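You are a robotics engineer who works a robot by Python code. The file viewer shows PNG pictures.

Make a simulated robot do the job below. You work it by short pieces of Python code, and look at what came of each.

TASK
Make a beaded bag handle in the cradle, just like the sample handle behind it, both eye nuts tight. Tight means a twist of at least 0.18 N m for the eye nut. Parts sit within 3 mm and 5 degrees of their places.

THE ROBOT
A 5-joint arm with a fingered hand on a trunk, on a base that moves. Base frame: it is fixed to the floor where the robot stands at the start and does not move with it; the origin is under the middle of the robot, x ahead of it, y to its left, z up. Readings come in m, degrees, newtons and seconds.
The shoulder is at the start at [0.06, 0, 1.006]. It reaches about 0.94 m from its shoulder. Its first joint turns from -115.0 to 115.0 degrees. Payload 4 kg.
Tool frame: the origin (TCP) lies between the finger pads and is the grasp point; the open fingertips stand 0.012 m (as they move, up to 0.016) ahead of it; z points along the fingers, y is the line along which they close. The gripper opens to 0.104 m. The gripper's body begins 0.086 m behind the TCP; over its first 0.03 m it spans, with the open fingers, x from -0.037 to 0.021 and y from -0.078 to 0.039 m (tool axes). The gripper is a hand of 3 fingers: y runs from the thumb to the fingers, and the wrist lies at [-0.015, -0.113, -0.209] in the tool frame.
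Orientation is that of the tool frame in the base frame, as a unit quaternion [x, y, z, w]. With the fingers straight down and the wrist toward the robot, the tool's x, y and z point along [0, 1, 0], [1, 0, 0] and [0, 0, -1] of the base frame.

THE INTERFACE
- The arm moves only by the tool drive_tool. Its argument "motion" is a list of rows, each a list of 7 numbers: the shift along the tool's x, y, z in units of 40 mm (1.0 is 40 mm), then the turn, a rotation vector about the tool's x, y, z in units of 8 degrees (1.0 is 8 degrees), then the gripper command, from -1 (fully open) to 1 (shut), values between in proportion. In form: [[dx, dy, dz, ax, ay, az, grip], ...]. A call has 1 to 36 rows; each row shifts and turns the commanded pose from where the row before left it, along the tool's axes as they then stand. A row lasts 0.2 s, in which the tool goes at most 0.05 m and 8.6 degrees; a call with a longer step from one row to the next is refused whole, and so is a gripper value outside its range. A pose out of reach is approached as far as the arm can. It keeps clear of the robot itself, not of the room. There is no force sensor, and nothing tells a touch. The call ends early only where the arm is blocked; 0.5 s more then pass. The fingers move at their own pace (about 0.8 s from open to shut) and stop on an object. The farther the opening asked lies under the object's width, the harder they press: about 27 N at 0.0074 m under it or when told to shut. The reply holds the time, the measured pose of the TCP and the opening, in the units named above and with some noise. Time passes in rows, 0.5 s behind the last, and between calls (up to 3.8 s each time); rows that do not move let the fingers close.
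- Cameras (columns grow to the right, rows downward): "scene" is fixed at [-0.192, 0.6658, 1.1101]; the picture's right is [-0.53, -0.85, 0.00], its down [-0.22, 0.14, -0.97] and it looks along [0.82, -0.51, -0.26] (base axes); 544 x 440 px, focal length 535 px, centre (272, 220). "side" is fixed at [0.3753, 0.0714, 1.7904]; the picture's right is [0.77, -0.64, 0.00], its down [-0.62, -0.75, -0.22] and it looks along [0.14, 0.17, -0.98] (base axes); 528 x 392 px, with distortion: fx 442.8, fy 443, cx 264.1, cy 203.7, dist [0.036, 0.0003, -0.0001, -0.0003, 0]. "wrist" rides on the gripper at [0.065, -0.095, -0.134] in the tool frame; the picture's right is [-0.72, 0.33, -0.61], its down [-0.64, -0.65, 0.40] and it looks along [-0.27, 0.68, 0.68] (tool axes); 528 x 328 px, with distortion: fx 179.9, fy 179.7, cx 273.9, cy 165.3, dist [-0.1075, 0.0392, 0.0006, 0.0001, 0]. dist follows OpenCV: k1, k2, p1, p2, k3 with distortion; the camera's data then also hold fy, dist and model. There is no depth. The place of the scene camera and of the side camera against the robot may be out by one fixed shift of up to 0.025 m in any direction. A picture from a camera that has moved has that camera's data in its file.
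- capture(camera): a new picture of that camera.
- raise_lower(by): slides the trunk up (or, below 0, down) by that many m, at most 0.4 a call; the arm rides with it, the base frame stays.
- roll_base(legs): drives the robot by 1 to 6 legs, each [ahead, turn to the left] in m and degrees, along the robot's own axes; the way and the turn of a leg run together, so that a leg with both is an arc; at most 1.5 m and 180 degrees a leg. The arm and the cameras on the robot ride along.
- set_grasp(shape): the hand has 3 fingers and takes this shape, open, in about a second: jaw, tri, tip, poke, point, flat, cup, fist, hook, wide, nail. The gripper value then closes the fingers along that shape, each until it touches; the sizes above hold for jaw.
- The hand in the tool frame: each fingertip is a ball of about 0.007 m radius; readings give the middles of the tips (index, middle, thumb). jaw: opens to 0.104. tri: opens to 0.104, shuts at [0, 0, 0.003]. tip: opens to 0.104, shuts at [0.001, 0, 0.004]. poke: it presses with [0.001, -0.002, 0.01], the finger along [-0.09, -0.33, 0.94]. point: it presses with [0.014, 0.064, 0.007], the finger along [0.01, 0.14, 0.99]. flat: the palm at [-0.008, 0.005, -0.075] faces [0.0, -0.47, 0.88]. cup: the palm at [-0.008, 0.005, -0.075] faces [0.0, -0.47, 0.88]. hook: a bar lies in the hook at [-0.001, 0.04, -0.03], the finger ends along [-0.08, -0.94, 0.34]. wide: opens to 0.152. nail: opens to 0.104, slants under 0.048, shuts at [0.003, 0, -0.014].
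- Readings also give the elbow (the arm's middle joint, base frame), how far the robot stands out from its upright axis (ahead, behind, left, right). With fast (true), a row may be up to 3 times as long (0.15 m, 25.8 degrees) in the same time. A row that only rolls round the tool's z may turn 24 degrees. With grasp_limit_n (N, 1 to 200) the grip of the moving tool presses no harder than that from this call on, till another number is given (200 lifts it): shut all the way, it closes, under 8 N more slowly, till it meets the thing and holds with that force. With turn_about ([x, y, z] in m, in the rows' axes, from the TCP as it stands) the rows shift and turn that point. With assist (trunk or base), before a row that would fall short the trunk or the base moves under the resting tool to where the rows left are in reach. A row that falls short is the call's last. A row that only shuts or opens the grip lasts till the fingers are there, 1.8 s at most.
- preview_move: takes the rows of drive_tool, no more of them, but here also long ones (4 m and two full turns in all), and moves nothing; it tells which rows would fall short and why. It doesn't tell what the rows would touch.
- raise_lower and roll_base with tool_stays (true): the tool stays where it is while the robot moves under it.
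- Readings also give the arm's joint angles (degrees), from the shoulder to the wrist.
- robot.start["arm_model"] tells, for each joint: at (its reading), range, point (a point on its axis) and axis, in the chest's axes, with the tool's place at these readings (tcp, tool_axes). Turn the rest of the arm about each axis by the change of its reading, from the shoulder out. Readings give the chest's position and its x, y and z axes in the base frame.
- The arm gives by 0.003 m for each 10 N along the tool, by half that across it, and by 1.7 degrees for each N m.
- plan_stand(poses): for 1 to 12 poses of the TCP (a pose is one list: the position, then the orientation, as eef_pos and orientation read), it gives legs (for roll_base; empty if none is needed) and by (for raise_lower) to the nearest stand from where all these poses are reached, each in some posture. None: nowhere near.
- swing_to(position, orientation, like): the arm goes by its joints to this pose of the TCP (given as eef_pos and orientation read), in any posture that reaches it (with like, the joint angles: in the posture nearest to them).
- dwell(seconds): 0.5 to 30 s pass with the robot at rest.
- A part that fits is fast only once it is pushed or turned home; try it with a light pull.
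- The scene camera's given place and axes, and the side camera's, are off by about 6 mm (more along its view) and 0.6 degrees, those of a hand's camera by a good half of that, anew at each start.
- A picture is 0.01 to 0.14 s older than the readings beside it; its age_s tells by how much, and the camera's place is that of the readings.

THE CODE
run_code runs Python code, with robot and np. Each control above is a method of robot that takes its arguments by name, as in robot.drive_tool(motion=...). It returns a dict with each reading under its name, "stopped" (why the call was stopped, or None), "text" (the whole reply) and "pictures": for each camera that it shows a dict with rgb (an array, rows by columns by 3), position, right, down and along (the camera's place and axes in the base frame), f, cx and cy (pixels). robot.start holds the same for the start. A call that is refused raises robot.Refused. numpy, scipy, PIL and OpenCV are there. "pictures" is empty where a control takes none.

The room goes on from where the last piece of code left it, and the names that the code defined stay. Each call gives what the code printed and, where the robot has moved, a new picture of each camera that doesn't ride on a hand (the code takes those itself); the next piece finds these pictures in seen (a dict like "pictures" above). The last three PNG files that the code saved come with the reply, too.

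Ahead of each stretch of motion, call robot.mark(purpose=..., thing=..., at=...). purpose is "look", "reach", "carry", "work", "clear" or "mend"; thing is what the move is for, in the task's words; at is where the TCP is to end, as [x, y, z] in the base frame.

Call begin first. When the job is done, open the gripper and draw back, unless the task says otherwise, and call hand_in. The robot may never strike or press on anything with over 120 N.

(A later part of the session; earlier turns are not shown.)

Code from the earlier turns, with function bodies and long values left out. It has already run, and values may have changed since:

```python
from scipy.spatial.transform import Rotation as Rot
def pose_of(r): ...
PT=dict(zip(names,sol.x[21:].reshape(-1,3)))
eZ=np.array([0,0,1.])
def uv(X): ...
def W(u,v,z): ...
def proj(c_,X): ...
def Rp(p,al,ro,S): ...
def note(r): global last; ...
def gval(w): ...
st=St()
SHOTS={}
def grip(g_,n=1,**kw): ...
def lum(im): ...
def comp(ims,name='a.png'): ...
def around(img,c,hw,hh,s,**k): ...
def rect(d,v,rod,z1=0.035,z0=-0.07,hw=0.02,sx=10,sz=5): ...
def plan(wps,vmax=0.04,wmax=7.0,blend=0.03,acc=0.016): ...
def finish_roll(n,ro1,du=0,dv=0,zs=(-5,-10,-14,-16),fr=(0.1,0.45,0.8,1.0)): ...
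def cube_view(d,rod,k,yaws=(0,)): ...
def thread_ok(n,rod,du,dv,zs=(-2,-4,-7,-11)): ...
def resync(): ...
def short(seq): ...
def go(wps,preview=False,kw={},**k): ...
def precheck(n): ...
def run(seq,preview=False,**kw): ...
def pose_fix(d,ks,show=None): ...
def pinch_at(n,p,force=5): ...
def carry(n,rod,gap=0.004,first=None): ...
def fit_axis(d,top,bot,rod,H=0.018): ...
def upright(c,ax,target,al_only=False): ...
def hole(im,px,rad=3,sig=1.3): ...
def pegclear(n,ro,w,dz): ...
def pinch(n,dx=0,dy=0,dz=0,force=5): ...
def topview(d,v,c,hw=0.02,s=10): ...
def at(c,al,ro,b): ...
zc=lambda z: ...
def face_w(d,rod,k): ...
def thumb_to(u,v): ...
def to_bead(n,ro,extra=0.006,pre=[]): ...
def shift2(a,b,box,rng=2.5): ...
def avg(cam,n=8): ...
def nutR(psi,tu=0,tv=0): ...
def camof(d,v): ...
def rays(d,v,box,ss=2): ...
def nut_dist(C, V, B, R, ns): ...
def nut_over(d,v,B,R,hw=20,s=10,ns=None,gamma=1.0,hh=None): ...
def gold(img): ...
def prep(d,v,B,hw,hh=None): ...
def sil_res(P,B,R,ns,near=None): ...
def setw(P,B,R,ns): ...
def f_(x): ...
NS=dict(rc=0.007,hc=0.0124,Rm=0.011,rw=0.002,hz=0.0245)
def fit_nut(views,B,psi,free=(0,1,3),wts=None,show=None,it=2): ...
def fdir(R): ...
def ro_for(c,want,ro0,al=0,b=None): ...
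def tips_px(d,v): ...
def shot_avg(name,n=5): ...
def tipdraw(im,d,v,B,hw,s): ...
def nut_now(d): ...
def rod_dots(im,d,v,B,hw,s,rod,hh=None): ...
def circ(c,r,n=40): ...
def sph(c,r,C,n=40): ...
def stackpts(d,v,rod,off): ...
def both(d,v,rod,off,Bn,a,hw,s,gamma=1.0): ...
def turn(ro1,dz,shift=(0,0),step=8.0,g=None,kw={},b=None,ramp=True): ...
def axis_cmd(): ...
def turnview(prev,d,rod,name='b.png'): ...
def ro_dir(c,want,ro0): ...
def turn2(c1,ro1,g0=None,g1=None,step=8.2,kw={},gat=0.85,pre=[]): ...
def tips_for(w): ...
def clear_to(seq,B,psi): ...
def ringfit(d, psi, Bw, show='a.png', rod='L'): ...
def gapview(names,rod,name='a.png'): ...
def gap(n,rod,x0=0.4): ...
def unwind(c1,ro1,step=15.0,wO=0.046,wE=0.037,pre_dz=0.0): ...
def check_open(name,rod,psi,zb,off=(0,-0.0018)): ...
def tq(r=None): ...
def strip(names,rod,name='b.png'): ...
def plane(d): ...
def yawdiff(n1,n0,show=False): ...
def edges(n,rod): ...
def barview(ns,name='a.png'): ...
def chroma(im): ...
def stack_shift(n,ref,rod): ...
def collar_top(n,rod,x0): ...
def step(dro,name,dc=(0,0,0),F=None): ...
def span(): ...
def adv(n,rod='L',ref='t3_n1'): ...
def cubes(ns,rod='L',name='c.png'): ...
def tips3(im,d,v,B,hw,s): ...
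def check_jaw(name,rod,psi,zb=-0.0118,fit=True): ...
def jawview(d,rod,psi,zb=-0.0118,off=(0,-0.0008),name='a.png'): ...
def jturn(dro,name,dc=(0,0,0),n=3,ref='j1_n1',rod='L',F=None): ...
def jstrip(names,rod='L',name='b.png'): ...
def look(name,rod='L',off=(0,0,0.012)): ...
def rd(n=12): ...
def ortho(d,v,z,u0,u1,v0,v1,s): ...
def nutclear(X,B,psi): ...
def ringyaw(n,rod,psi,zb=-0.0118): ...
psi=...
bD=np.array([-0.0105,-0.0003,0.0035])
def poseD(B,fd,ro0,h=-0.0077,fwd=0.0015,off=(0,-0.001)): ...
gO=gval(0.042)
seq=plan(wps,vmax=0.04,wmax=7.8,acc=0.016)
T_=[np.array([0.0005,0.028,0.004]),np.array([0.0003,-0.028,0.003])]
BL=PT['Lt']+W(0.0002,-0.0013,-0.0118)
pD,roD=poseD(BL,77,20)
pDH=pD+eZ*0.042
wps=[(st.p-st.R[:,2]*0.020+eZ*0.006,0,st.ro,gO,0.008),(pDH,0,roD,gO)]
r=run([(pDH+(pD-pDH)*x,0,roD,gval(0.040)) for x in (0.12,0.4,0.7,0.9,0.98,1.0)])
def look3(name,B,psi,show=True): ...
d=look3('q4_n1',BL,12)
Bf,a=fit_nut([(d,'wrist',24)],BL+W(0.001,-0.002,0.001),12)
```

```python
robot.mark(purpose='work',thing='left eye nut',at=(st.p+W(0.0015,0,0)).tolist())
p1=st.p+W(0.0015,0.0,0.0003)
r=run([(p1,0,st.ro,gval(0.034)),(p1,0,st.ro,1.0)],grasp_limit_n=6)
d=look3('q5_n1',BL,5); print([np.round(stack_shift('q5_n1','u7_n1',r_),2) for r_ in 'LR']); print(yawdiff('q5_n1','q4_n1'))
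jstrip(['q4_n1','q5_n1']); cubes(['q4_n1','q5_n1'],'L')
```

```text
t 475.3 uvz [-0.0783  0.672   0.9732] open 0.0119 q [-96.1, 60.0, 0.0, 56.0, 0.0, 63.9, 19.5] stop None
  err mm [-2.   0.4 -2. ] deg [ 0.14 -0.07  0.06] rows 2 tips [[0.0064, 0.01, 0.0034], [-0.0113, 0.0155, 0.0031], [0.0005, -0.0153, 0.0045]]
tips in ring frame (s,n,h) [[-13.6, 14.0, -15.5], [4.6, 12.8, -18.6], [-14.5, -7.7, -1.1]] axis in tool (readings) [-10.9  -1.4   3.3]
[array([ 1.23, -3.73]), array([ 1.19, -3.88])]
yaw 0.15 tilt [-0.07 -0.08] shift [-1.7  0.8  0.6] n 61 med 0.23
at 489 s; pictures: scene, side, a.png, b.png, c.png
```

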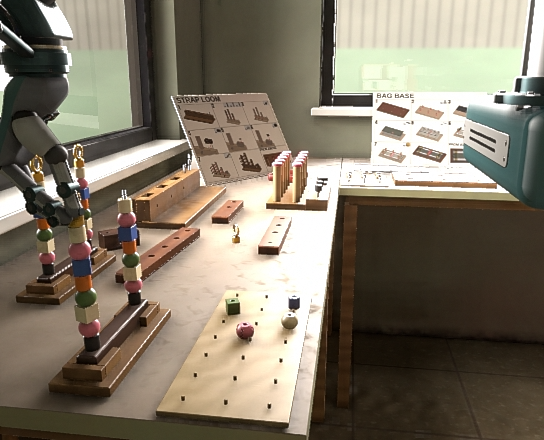

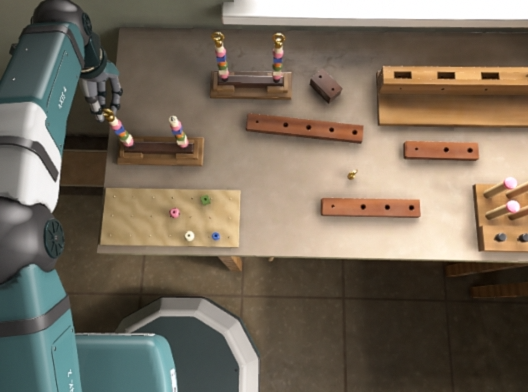

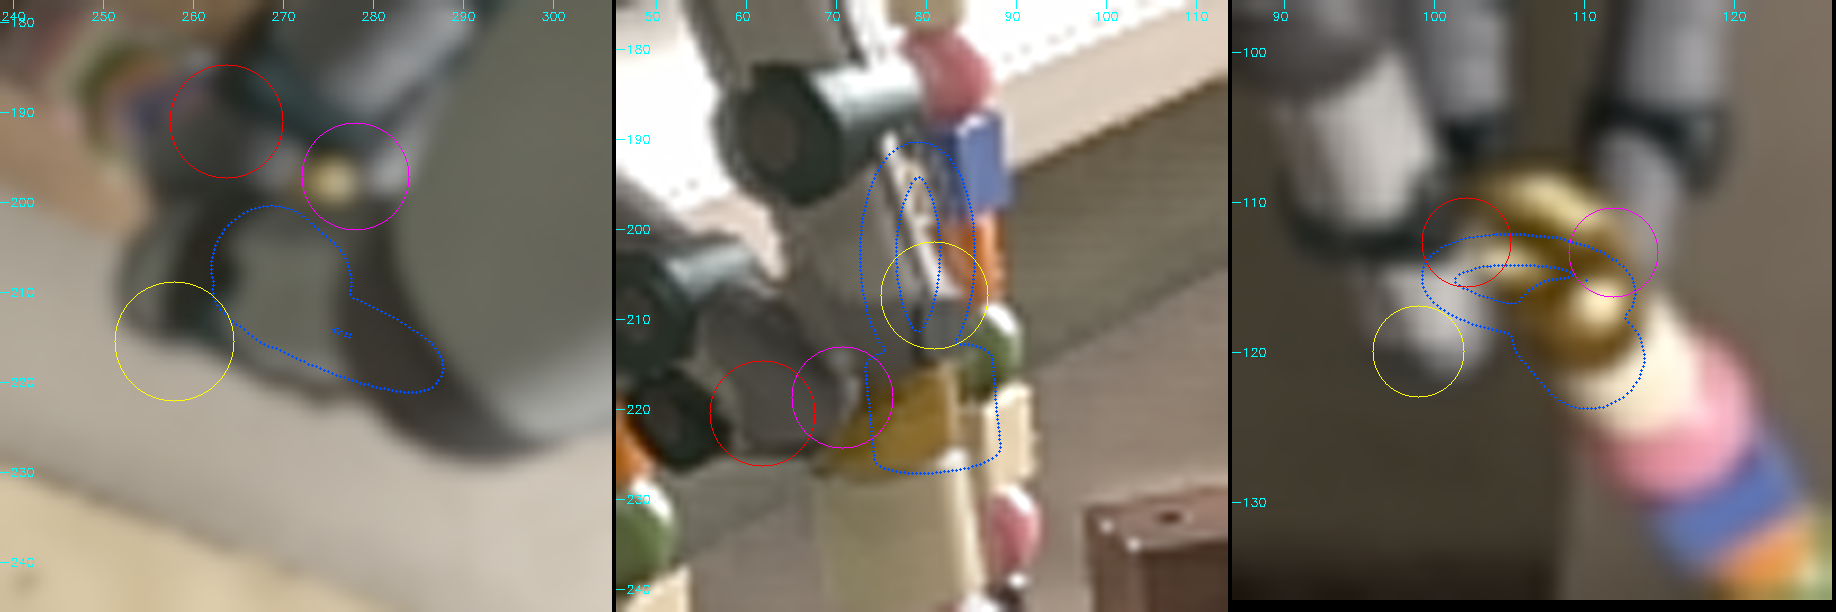

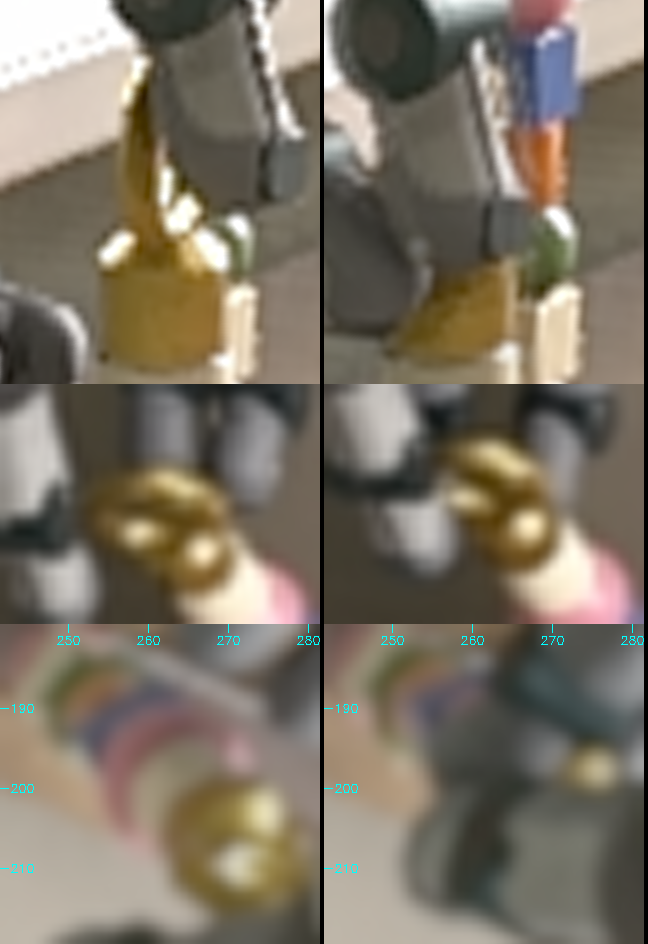

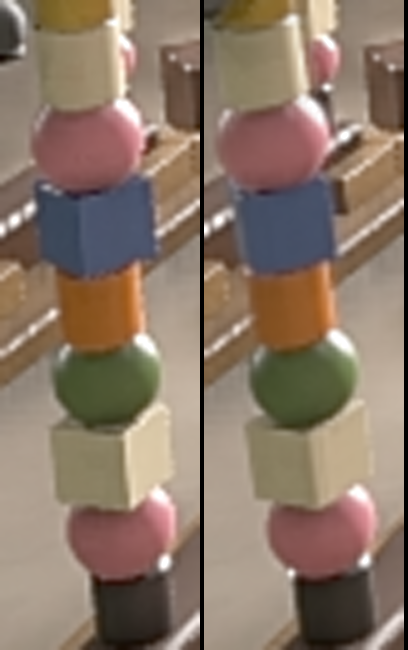

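```python
r=robot.dwell(seconds=0.5); note(r); pm,Rm=pose_of(r); print(r['fingertips'],np.round(uv(pm-st.p)*1000,1),np.round(uv(np.degrees(Rot.from_matrix(Rm@st.R.T).as_rotvec())),2))
d=look3('q6_n1',BL+W(0,0.0045,0.0005),-18); print(yawdiff('q6_n1','q4_n1'),yawdiff('q6_n1','q5_n1'))
d['side']=avg('side',16)
Bf,a=fit_nut([(d,'side',12)],BL+W(0,0.0045,0.0005),-18)
comp([nut_over(d,'side',Bf,nutR(*a),14,24,gamma=0.7),around(d['side'],proj('side',Bf+eZ*0.018)[0],14,14,24,gamma=0.6)],'b.png')
```

```text
t 493.8 uvz [-0.079   0.6731  0.9755] open 0.0036 q [-96.1, 60.1, 0.0, 55.8, 0.0, 64.2, 19.6] stop None
[[0.0059, 0.001, 0.0045], [-0.0106, 0.0166, 0.0037], [0.0012, -0.0085, 0.0031]] [-2.7  1.5  0.3] [-0.03  0.01 -0.  ]
tips in ring frame (s,n,h) [[-16.4, -3.7, -9.1], [-1.1, 10.6, -17.9], [-11.2, -10.0, -2.3]] axis in tool (readings) [-10.8   2.4   2.6]
yaw 0.12 tilt [-0.12 -0.1 ] shift [-1.9  0.9  0.5] n 61 med 0.23 yaw -0.02 tilt [-0.02  0.02] shift [-0.   0.   0.2] n 58 med 0.09
nut [-0.0662  0.6722  0.9559] yaw,tilt [-12.9   0.    0. ] mse 0.446
at 518 s; pictures: scene, side, a.png, b.png
```

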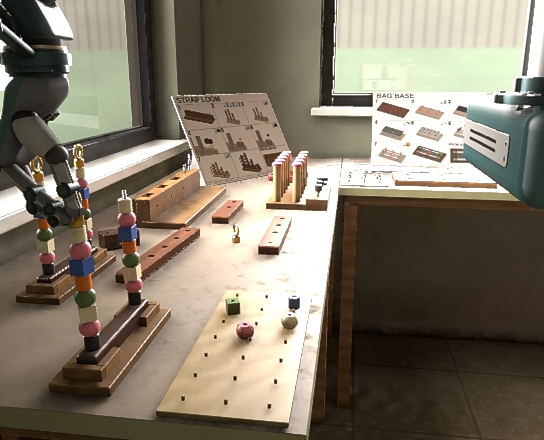

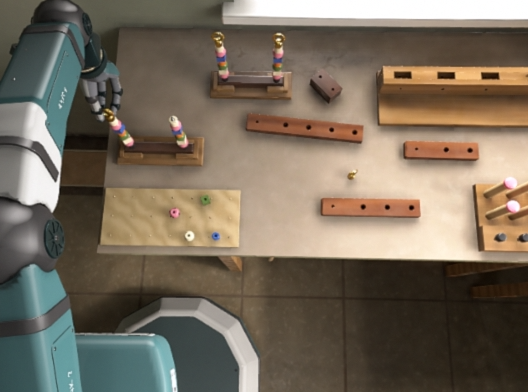

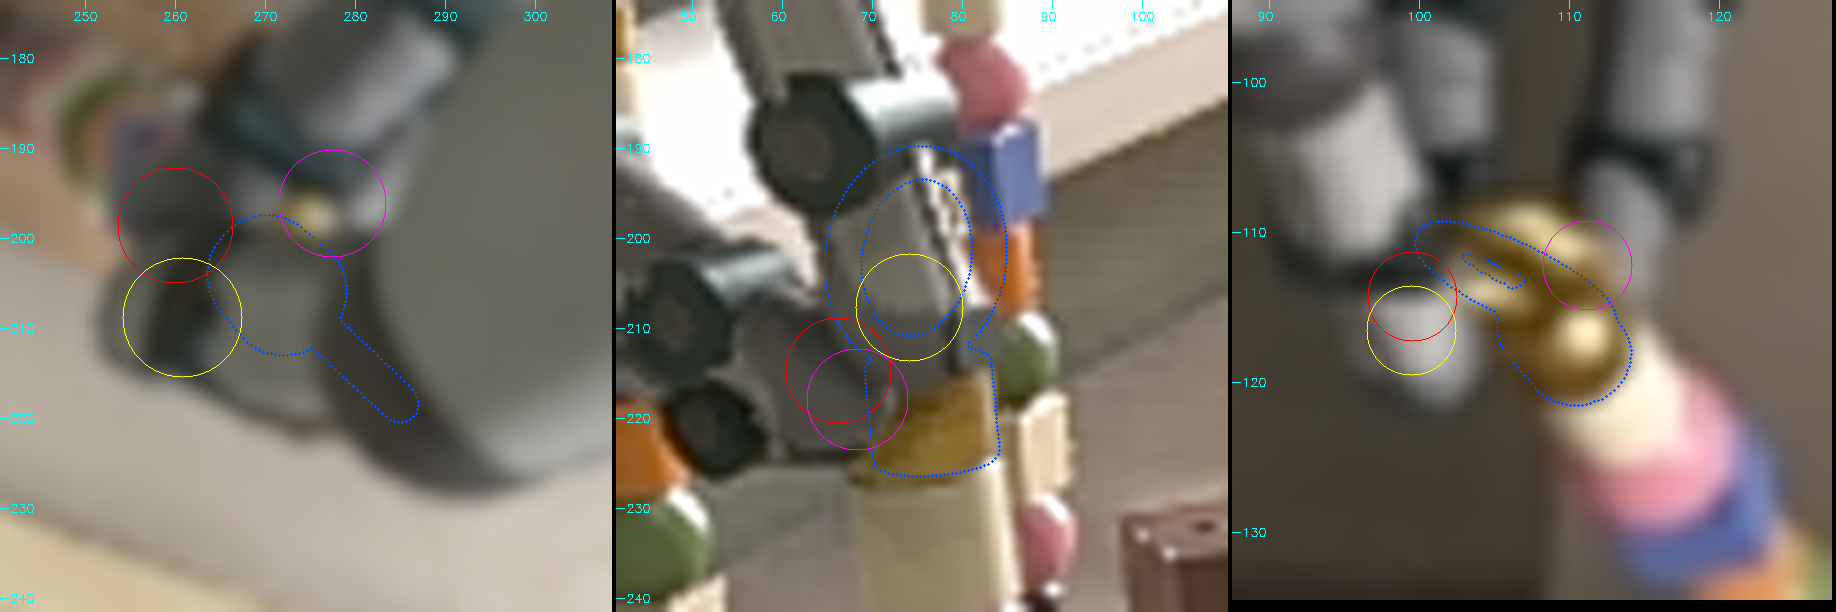

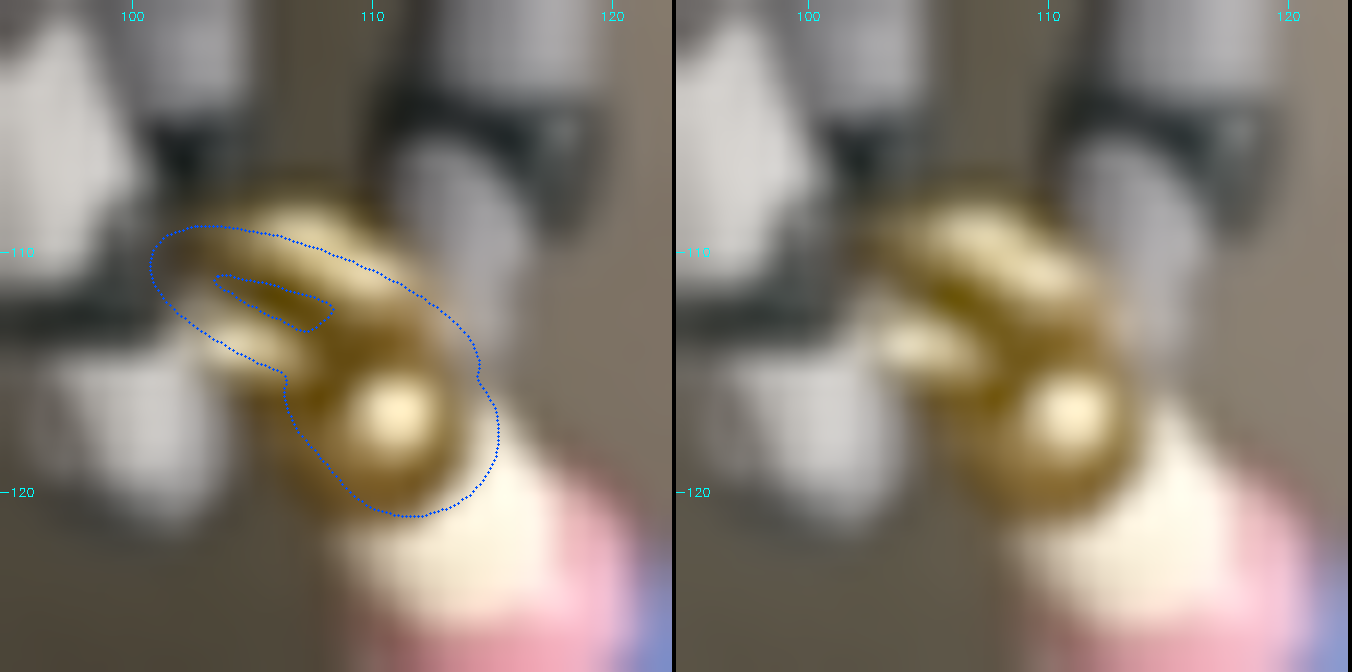

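```python
robot.mark(purpose='work',thing='left eye nut',at=st.p.tolist())
r=grip(1.0,grasp_limit_n=200)
d=look3('q7_n1',BL+W(0,0.0045,0.0005),-18); print(yawdiff('q7_n1','q6_n1')); d['side']=avg('side',12)
print([np.round(stack_shift('q7_n1','u7_n1',r_),2) for r_ in 'LR'])
comp([around(SHOTS[n]['side'],proj('side',BL+eZ*0.02+W(0,0.004,0))[0],14,14,20,gamma=0.6) for n in('q4_n1','q6_n1','q7_n1')],'b.png'); cubes(['q4_n1','q6_n1','q7_n1'],'L')
```

```text
t 519.4 uvz [-0.0801  0.6722  0.975 ] open 0.0046 q [-96.1, 60.0, 0.0, 55.9, 0.0, 63.9, 19.5] stop None
  err mm [-3.8  0.6 -0.2] tips [[0.0074, 0.005, 0.0044], [-0.0124, 0.0146, 0.0021], [0.0038, 0.0014, -0.0004]]
tips in ring frame (s,n,h) [[-18.9, -1.8, -12.0], [0.0, 8.9, -15.9], [-15.4, -1.4, -6.0]] axis in tool (readings) [-11.6   3.    1.5]
yaw -0.01 tilt [ 0.03 -0.02] shift [ 1.2 -0.3 -1.4] n 57 med 0.26
[array([-0.1 ,  4.16]), array([0.23, 3.01])]
at 520 s; pictures: scene, side, a.png, b.png, c.png
```

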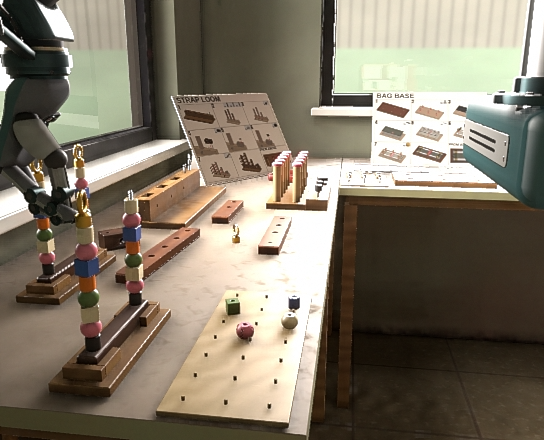

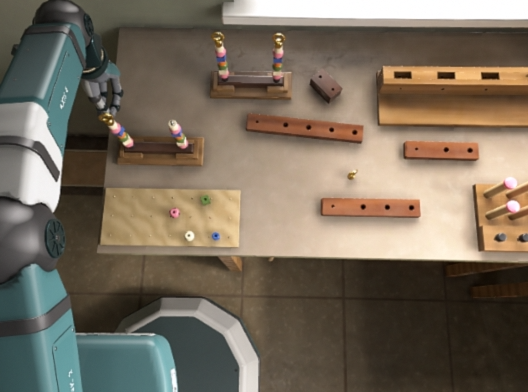

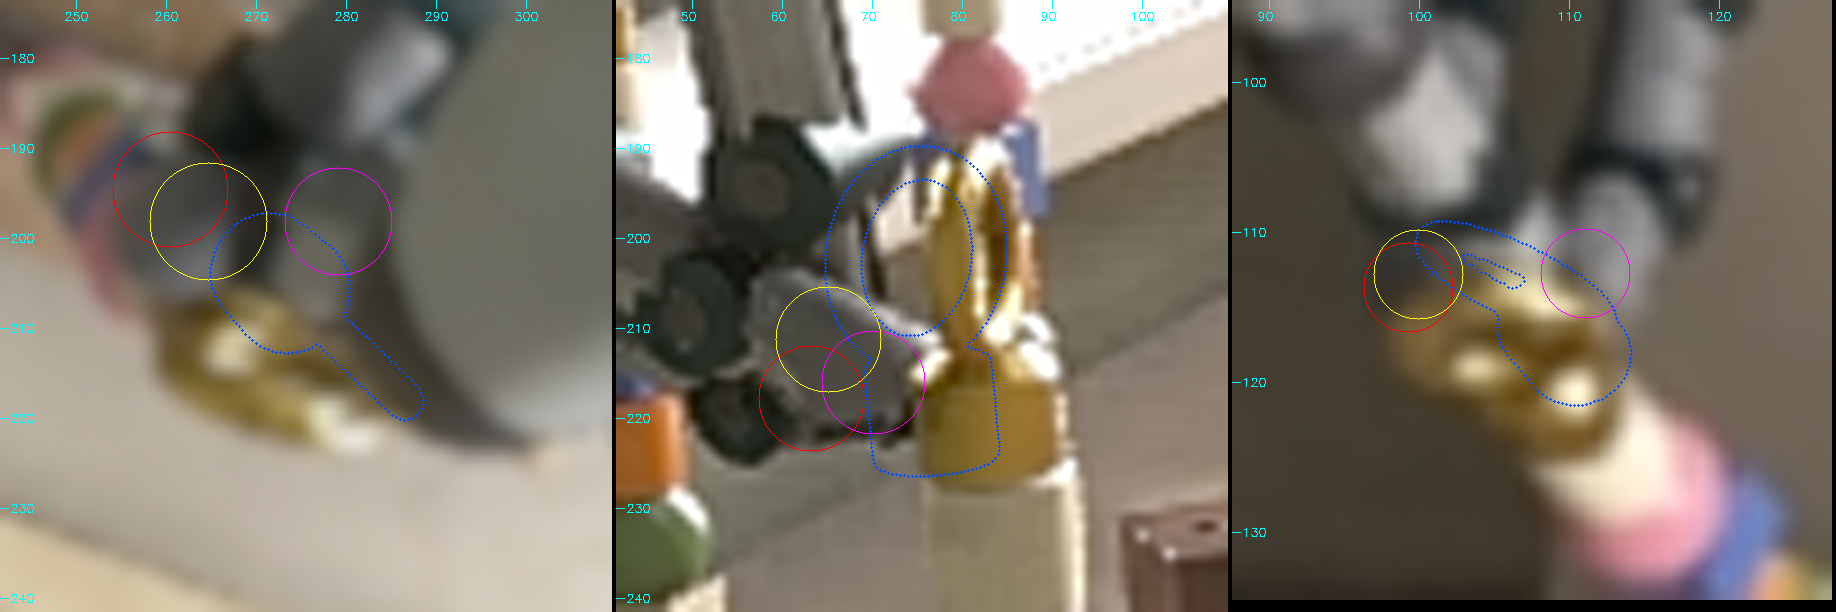

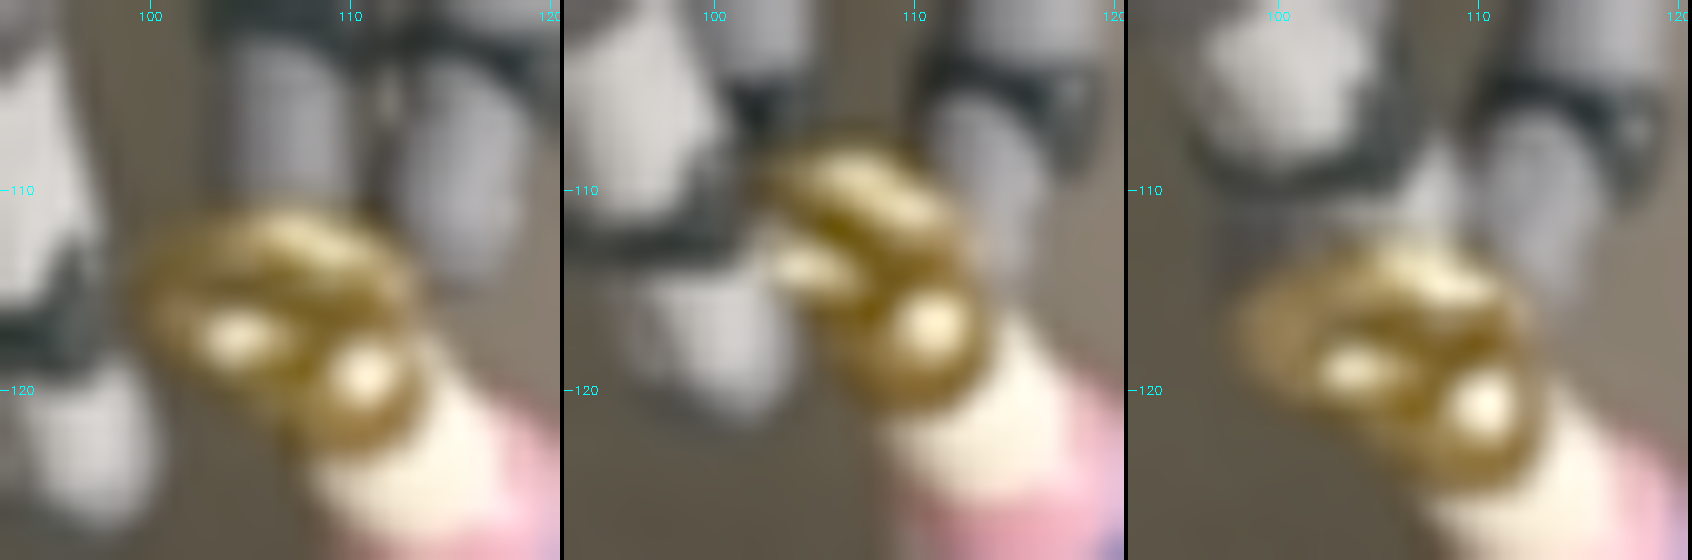

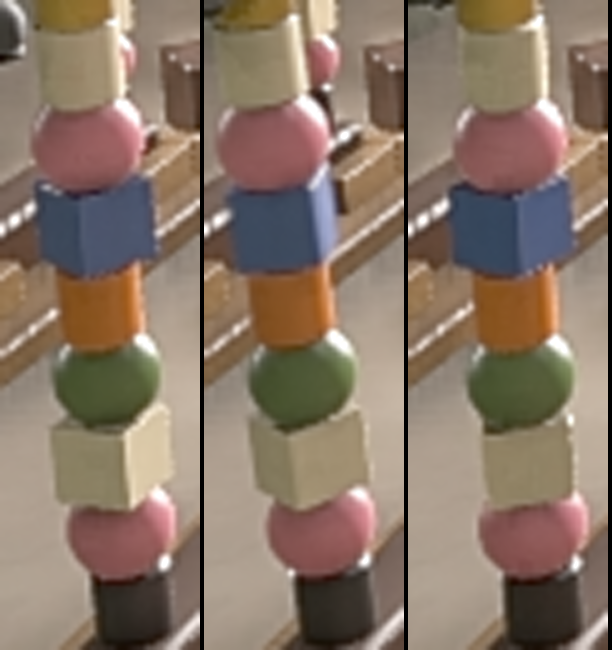

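```python
ks=list(SHOTS); i0=ks.index('hov_n1'); print(ks[i0:])
d=SHOTS['q7_n1']; d['scene']=avg('scene',16)
for n in ['t3_n1','u3_n1','u4_n1','u5_n1','u6_n1','u7_n1','m3_n1','k9_n1','q0_n1','q3_n1','q4_n1','q7_n1']:
    if n in SHOTS:
        try: adv(n)
        except Exception as e: print(n,e)
top=[np.clip(255*(np.clip(rect(SHOTS[n],'scene','L',z1=0.030,z0=-0.035,hw=0.016,sx=10,sz=12)[0],0,255)/255)**0.7,0,255).astype(np.uint8) for n in ['u5_n1','u7_n1','k9_n1','q3_n1','q7_n1']]
comp(top,'a.png')
```

```text
['hov_n1', 'hov2_n1', 'in_n1', 'in2_n1', 't1_n1', 't2_n1', 't3_n1', 't4_n1', 't5_n1', 't6_n1', 't7_n1', 't8_n1', 't9_n1', 't10_n1', 't11_n1', 'u1_n1', 'g1_n1', 's1_n1', 's2_n1', 'u2_n1', 'g2_n1', 's3_n1', 's4_n1', 's5_n1', 's6_n1', 's7_n1', 's8_n1', 's9_n1', 's10_n1', 's11_n1', 's12_n1', 's13_n1', 'u3_n1', 'g3_n1', 's14_n1', 's15_n1', 's16_n1', 's17_n1', 's18_n1', 'u4_n1', 'g4_n1', 's19_n1', 'm1_n1', 'u5_n1', 'g5_n1', 's20_n1', 's21_n1', 's22_n1', 's23_n1', 's24_n1', 's25_n1', 's26_n1', 's27_n1', 's28_n1', 'm2_n1', 'u6_n1', 'u7_n1', 'g7_n1', 'g8_n1', 'm3_n1', 'j0_n1', 'j1_n1', 'j2_n1', 'j3_n1', 'j4_n1', 'j5_n1', 'j6_n1', 'k0_n1', 'k1_n1', 'k2_n1', 'k3_n1', 'k3b_n1', 'k4_n1', 'k5_n1', 'k6_n1', 'k7_n1', 'k8_n1', 'k9_n1', 'q0_n1', 'q1_n1', 'q2_n1', 'q3_n1', 'q4_n1', 'q5_n1', 'q6_n1', 'q7_n1']
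t3_n1 stack dz 0.00 dx -0.00  top 1.30 q 1.9  rel 1.30
u3_n1 stack dz -0.06 dx -0.45  top -0.79 q 4.4  rel -0.73
u4_n1 stack dz 0.35 dx -0.51  top -0.84 q 2.9  rel -1.18
u5_n1 stack dz 0.26 dx 0.21  top -0.87 q 3.3  rel -1.14
u6_n1 stack dz -0.26 dx 0.11  top -1.91 q 3.2  rel -1.65
u7_n1 stack dz -0.26 dx 0.12  top -1.89 q 2.6  rel -1.63
m3_n1 stack dz -0.39 dx 0.97  top -1.99 q 3.0  rel -1.60
k9_n1 stack dz -0.17 dx 0.80  top -1.70 q 2.3  rel -1.52
q0_n1 stack dz -0.03 dx 0.10  top -1.74 q 1.8  rel -1.71
q3_n1 stack dz -0.01 dx 0.25  top 0.22 q 1.5  rel 0.23
q4_n1 stack dz -0.01 dx 0.15  top -1.62 q 1.9  rel -1.61
q7_n1 stack dz -0.39 dx 3.53  top -1.96 q 1.8  rel -1.57
at 520 s; pictures: a.png
```

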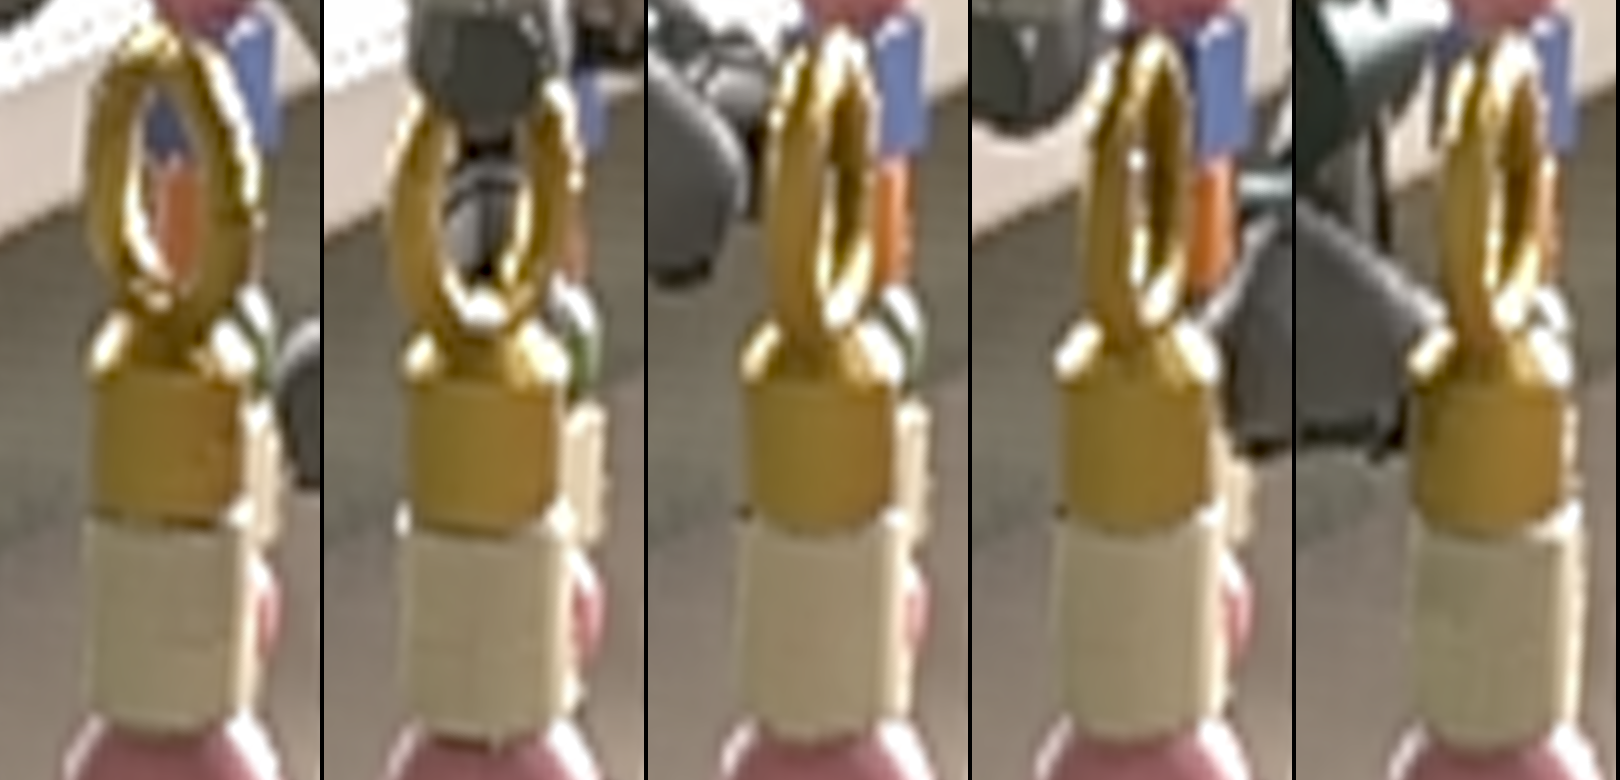

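```python
d=SHOTS['q6_n1']; B_=BL+W(-0.0003,0.0056,0.0005)
comp([np.vstack([nut_over(d,'side',B_,nutR(ps,-1.7,0),12,15,gamma=0.6),nut_over(d,'scene',B_,nutR(ps,-1.7,0),20,9,gamma=0.6)]) for ps in (0,-15,-30,-50,-75)],'a.png')
comp([around(SHOTS[n]['scene'],(76,205),20,26,14,gamma=0.6) for n in ('q5_n1','q6_n1','q7_n1')],'b.png')
```

```text
at 520 s; pictures: a.png, b.png
```

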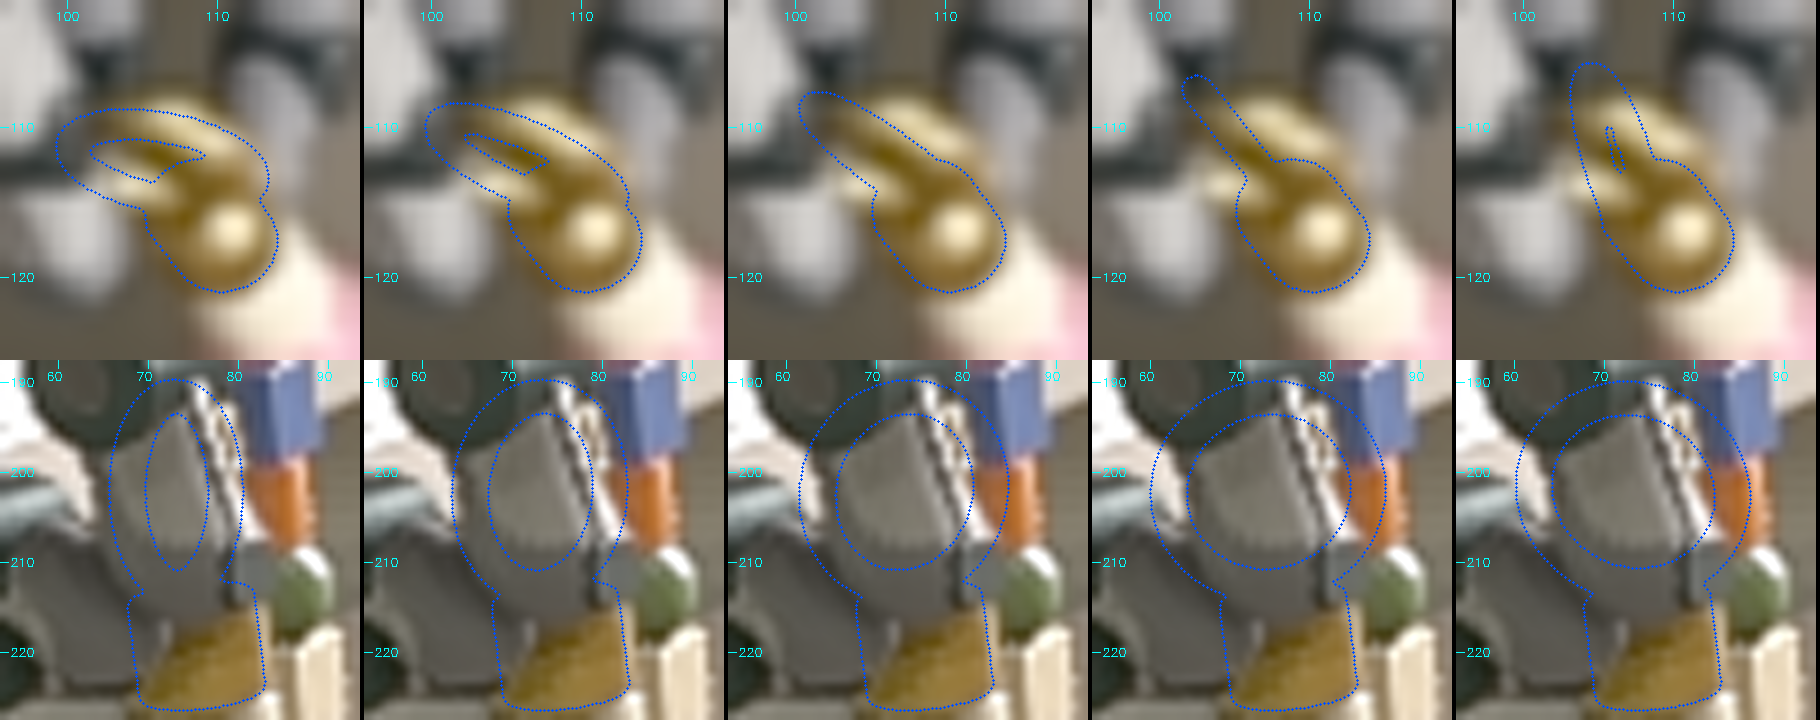

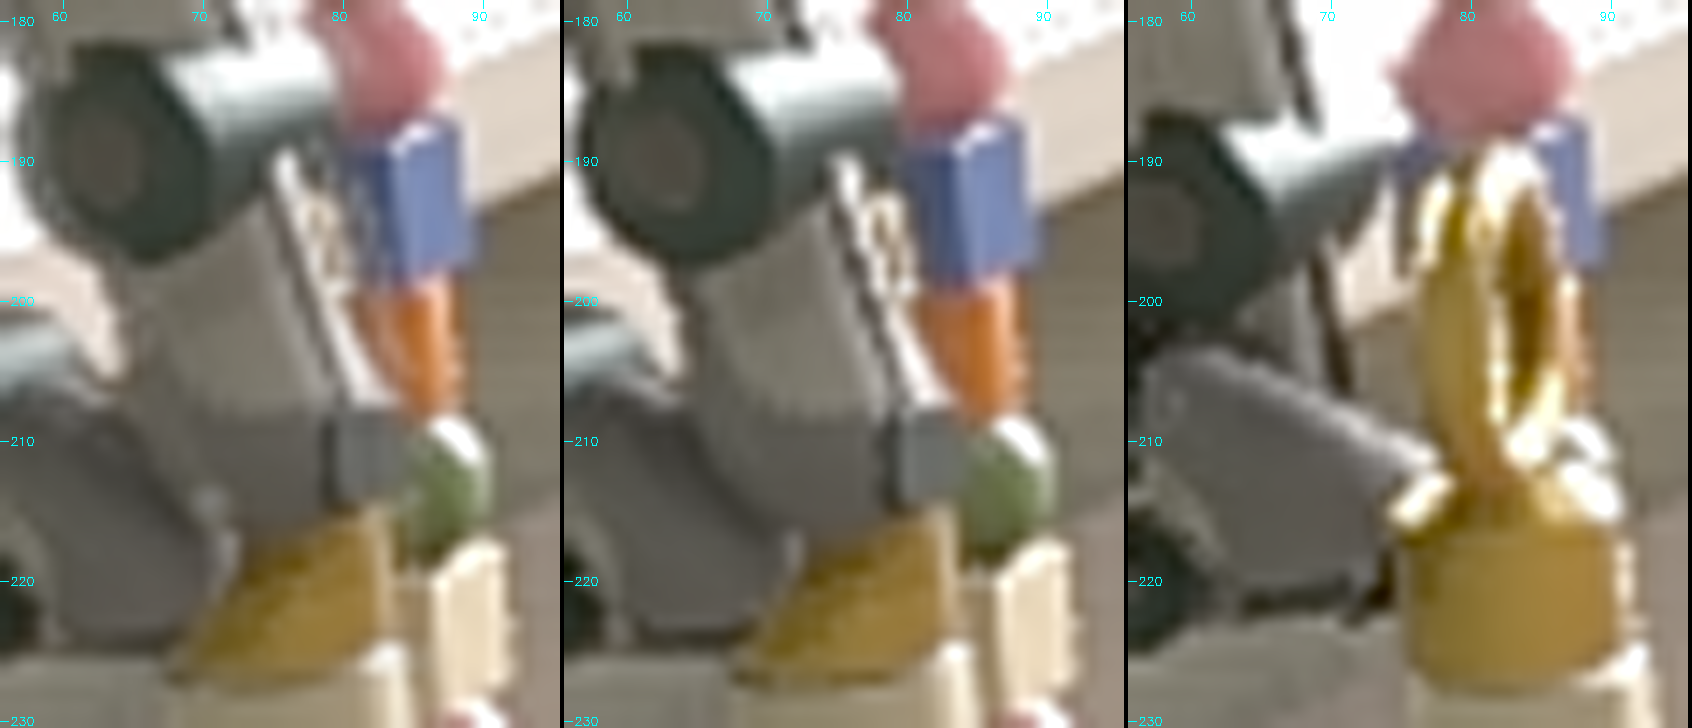

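```python
bV=np.array([-0.0025,-0.0003,0.0035])
def poseV(B,fd,ro0,h=-0.0075,fwd=-0.0022,off=(0.0012,-0.0005)):
    c=B+eZ*(NS['hz']+h)+W(np.cos(np.radians(fd)),np.sin(np.radians(fd)),0)*fwd+W(off[0],off[1],0)
    ro=ro_for(c,fd,ro0,0,bV); return at(c,0,ro,bV),ro
BL=PT['Lt']+W(0.0,-0.0018,-0.0118)
pV,roV=poseV(BL,59,37); gO=gval(0.042); p0=st.p.copy(); ro0=st.ro
seq=[(p0+W(0,0.004,0.001),0,ro0,1.0),(p0+W(0,0.009,0.012),0,ro0,1.0),(p0+W(0.002,0.009,0.027),0,ro0+3,1.0),
     (p0+W(0.005,0.006,0.037),0,ro0+8,gO),(pV+W(0.001,0.007,0.040),0,ro0+13,gO),(pV+W(0,0.003,0.038),0,roV,gO)]
seq+=[(pV+eZ*z,0,roV,gO) for z in(0.032,0.021,0.010,0.003,0.0005,0)]
print(short(seq),ro0,roV)
robot.mark(purpose='mend',thing='left eye nut',at=pV.tolist())
r=run(seq)
d=look3('v0_n1',BL,14); print([np.round(stack_shift('v0_n1','u7_n1',r_),2) for r_ in 'LR']); cubes(['q7_n1','v0_n1'],'L')
```

```text
None 19.408871592978443 36.032198914916535
t 522.6 uvz [-0.0697  0.6677  0.9734] open 0.0417 q [-94.8, 56.9, 0.0, 62.1, 0.0, 61.0, 35.9] stop None
  err mm [-0.2  0.8 -1.7] deg [ 0.04 -0.08  0.18] rows 12 tips [[0.0055, 0.0283, 0.0044], [-0.0115, 0.0281, 0.0038], [0.0001, -0.0297, 0.0029]]
tips in ring frame (s,n,h) [[9.6, 19.9, -27.1], [21.7, 8.0, -26.5], [-18.7, -16.0, 9.0]] axis in tool (readings) [-1.8  0.5  2.1]
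[array([0.24, 1.21]), array([0.13, 0.06])]
at 523 s; pictures: scene, side, a.png, c.png
```

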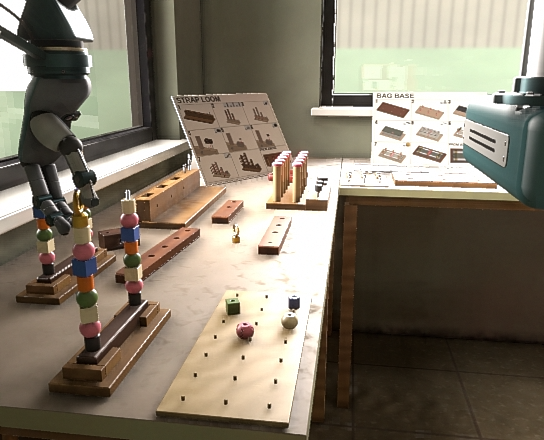

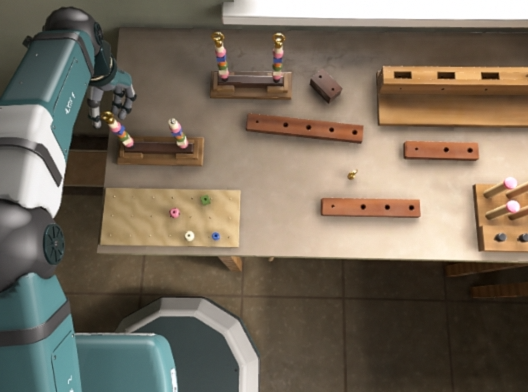

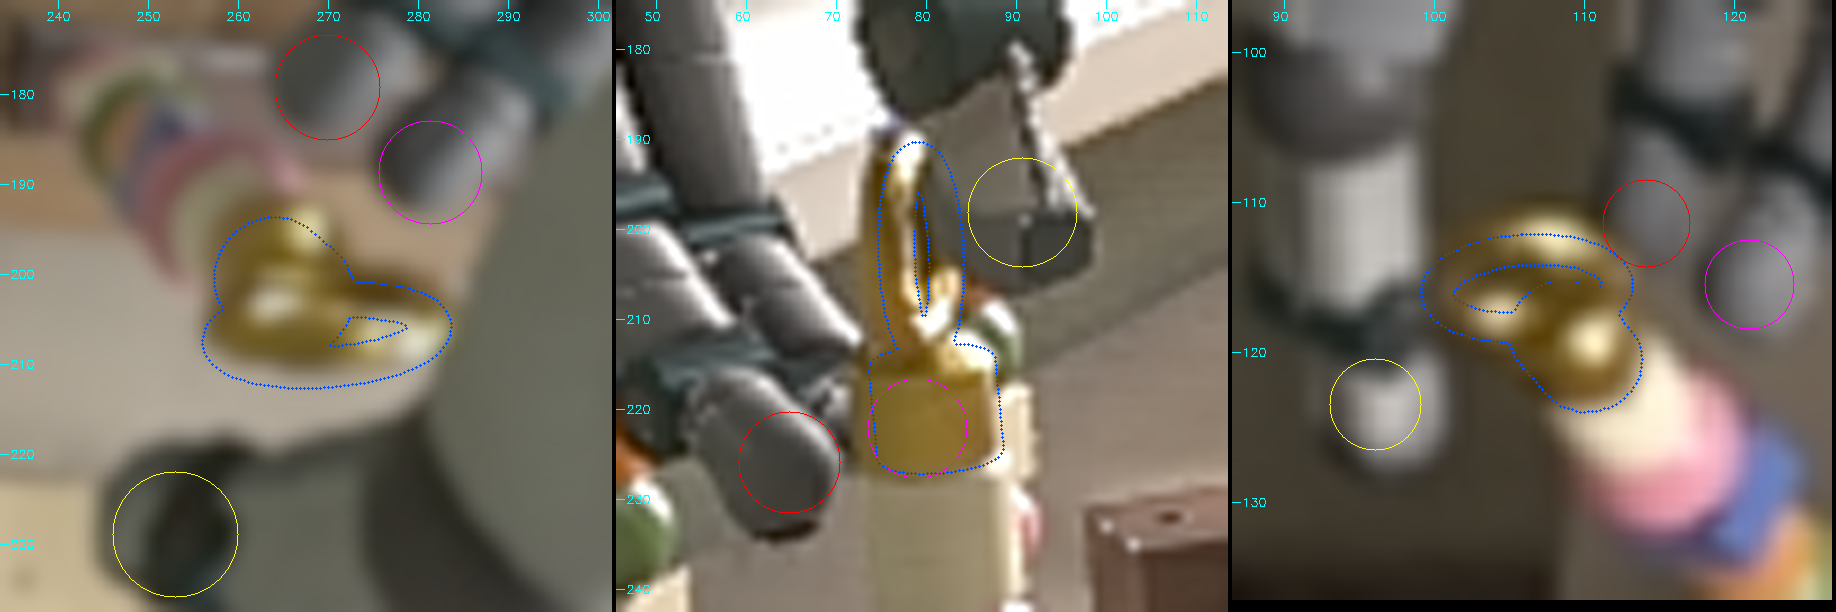

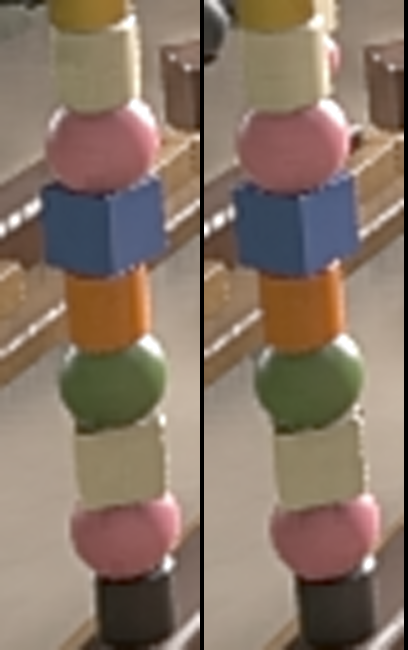

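```python
robot.mark(purpose='work',thing='left eye nut',at=st.p.tolist())
r=grip(1.0,grasp_limit_n=8)
def vstrip(names,rod='L',name='b.png'):
    c=PT[rod+'t']+W(0,-0.001,0.006)
    top=[around(SHOTS[n]['scene'],proj('scene',c)[0],20,24,8,gamma=0.6,grid=0) for n in names]
    mid=[around(SHOTS[n]['side'],proj('side',c)[0],16,13,10,gamma=0.7,grid=0) for n in names]
    bot=[around(SHOTS[n]['wrist'],(268,204),20,20,8,gamma=0.6) for n in names]
    comp([np.vstack(x) for x in zip(top,mid,bot)],name)
d=look3('v1_n1',BL,5); print([np.round(stack_shift('v1_n1','u7_n1',r_),2) for r_ in 'LR']); print(yawdiff('v1_n1','v0_n1'))
vstrip(['v0_n1','v1_n1']); cubes(['v0_n1','v1_n1'],'L')
```

```text
t 524.1 uvz [-0.0703  0.6682  0.9734] open 0.0168 q [-94.7, 56.9, 0.0, 62.0, 0.0, 61.0, 35.8] stop None
  err mm [-0.8  1.3 -1.7] tips [[0.0065, 0.0134, 0.0038], [-0.0113, 0.0099, 0.0039], [-0.0002, -0.0192, 0.0025]]
tips in ring frame (s,n,h) [[-1.8, 13.0, -17.6], [10.9, 0.2, -15.6], [-11.2, -11.4, 3.0]] axis in tool (readings) [-2.6  0.3  2.2]
[array([-0.39,  1.38]), array([0.79, 0.49])]
yaw 0.01 tilt [-0.06 -0.08] shift [-0.   1.7 -1.3] n 51 med 0.51
at 525 s; pictures: scene, side, a.png, b.png, c.png
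```

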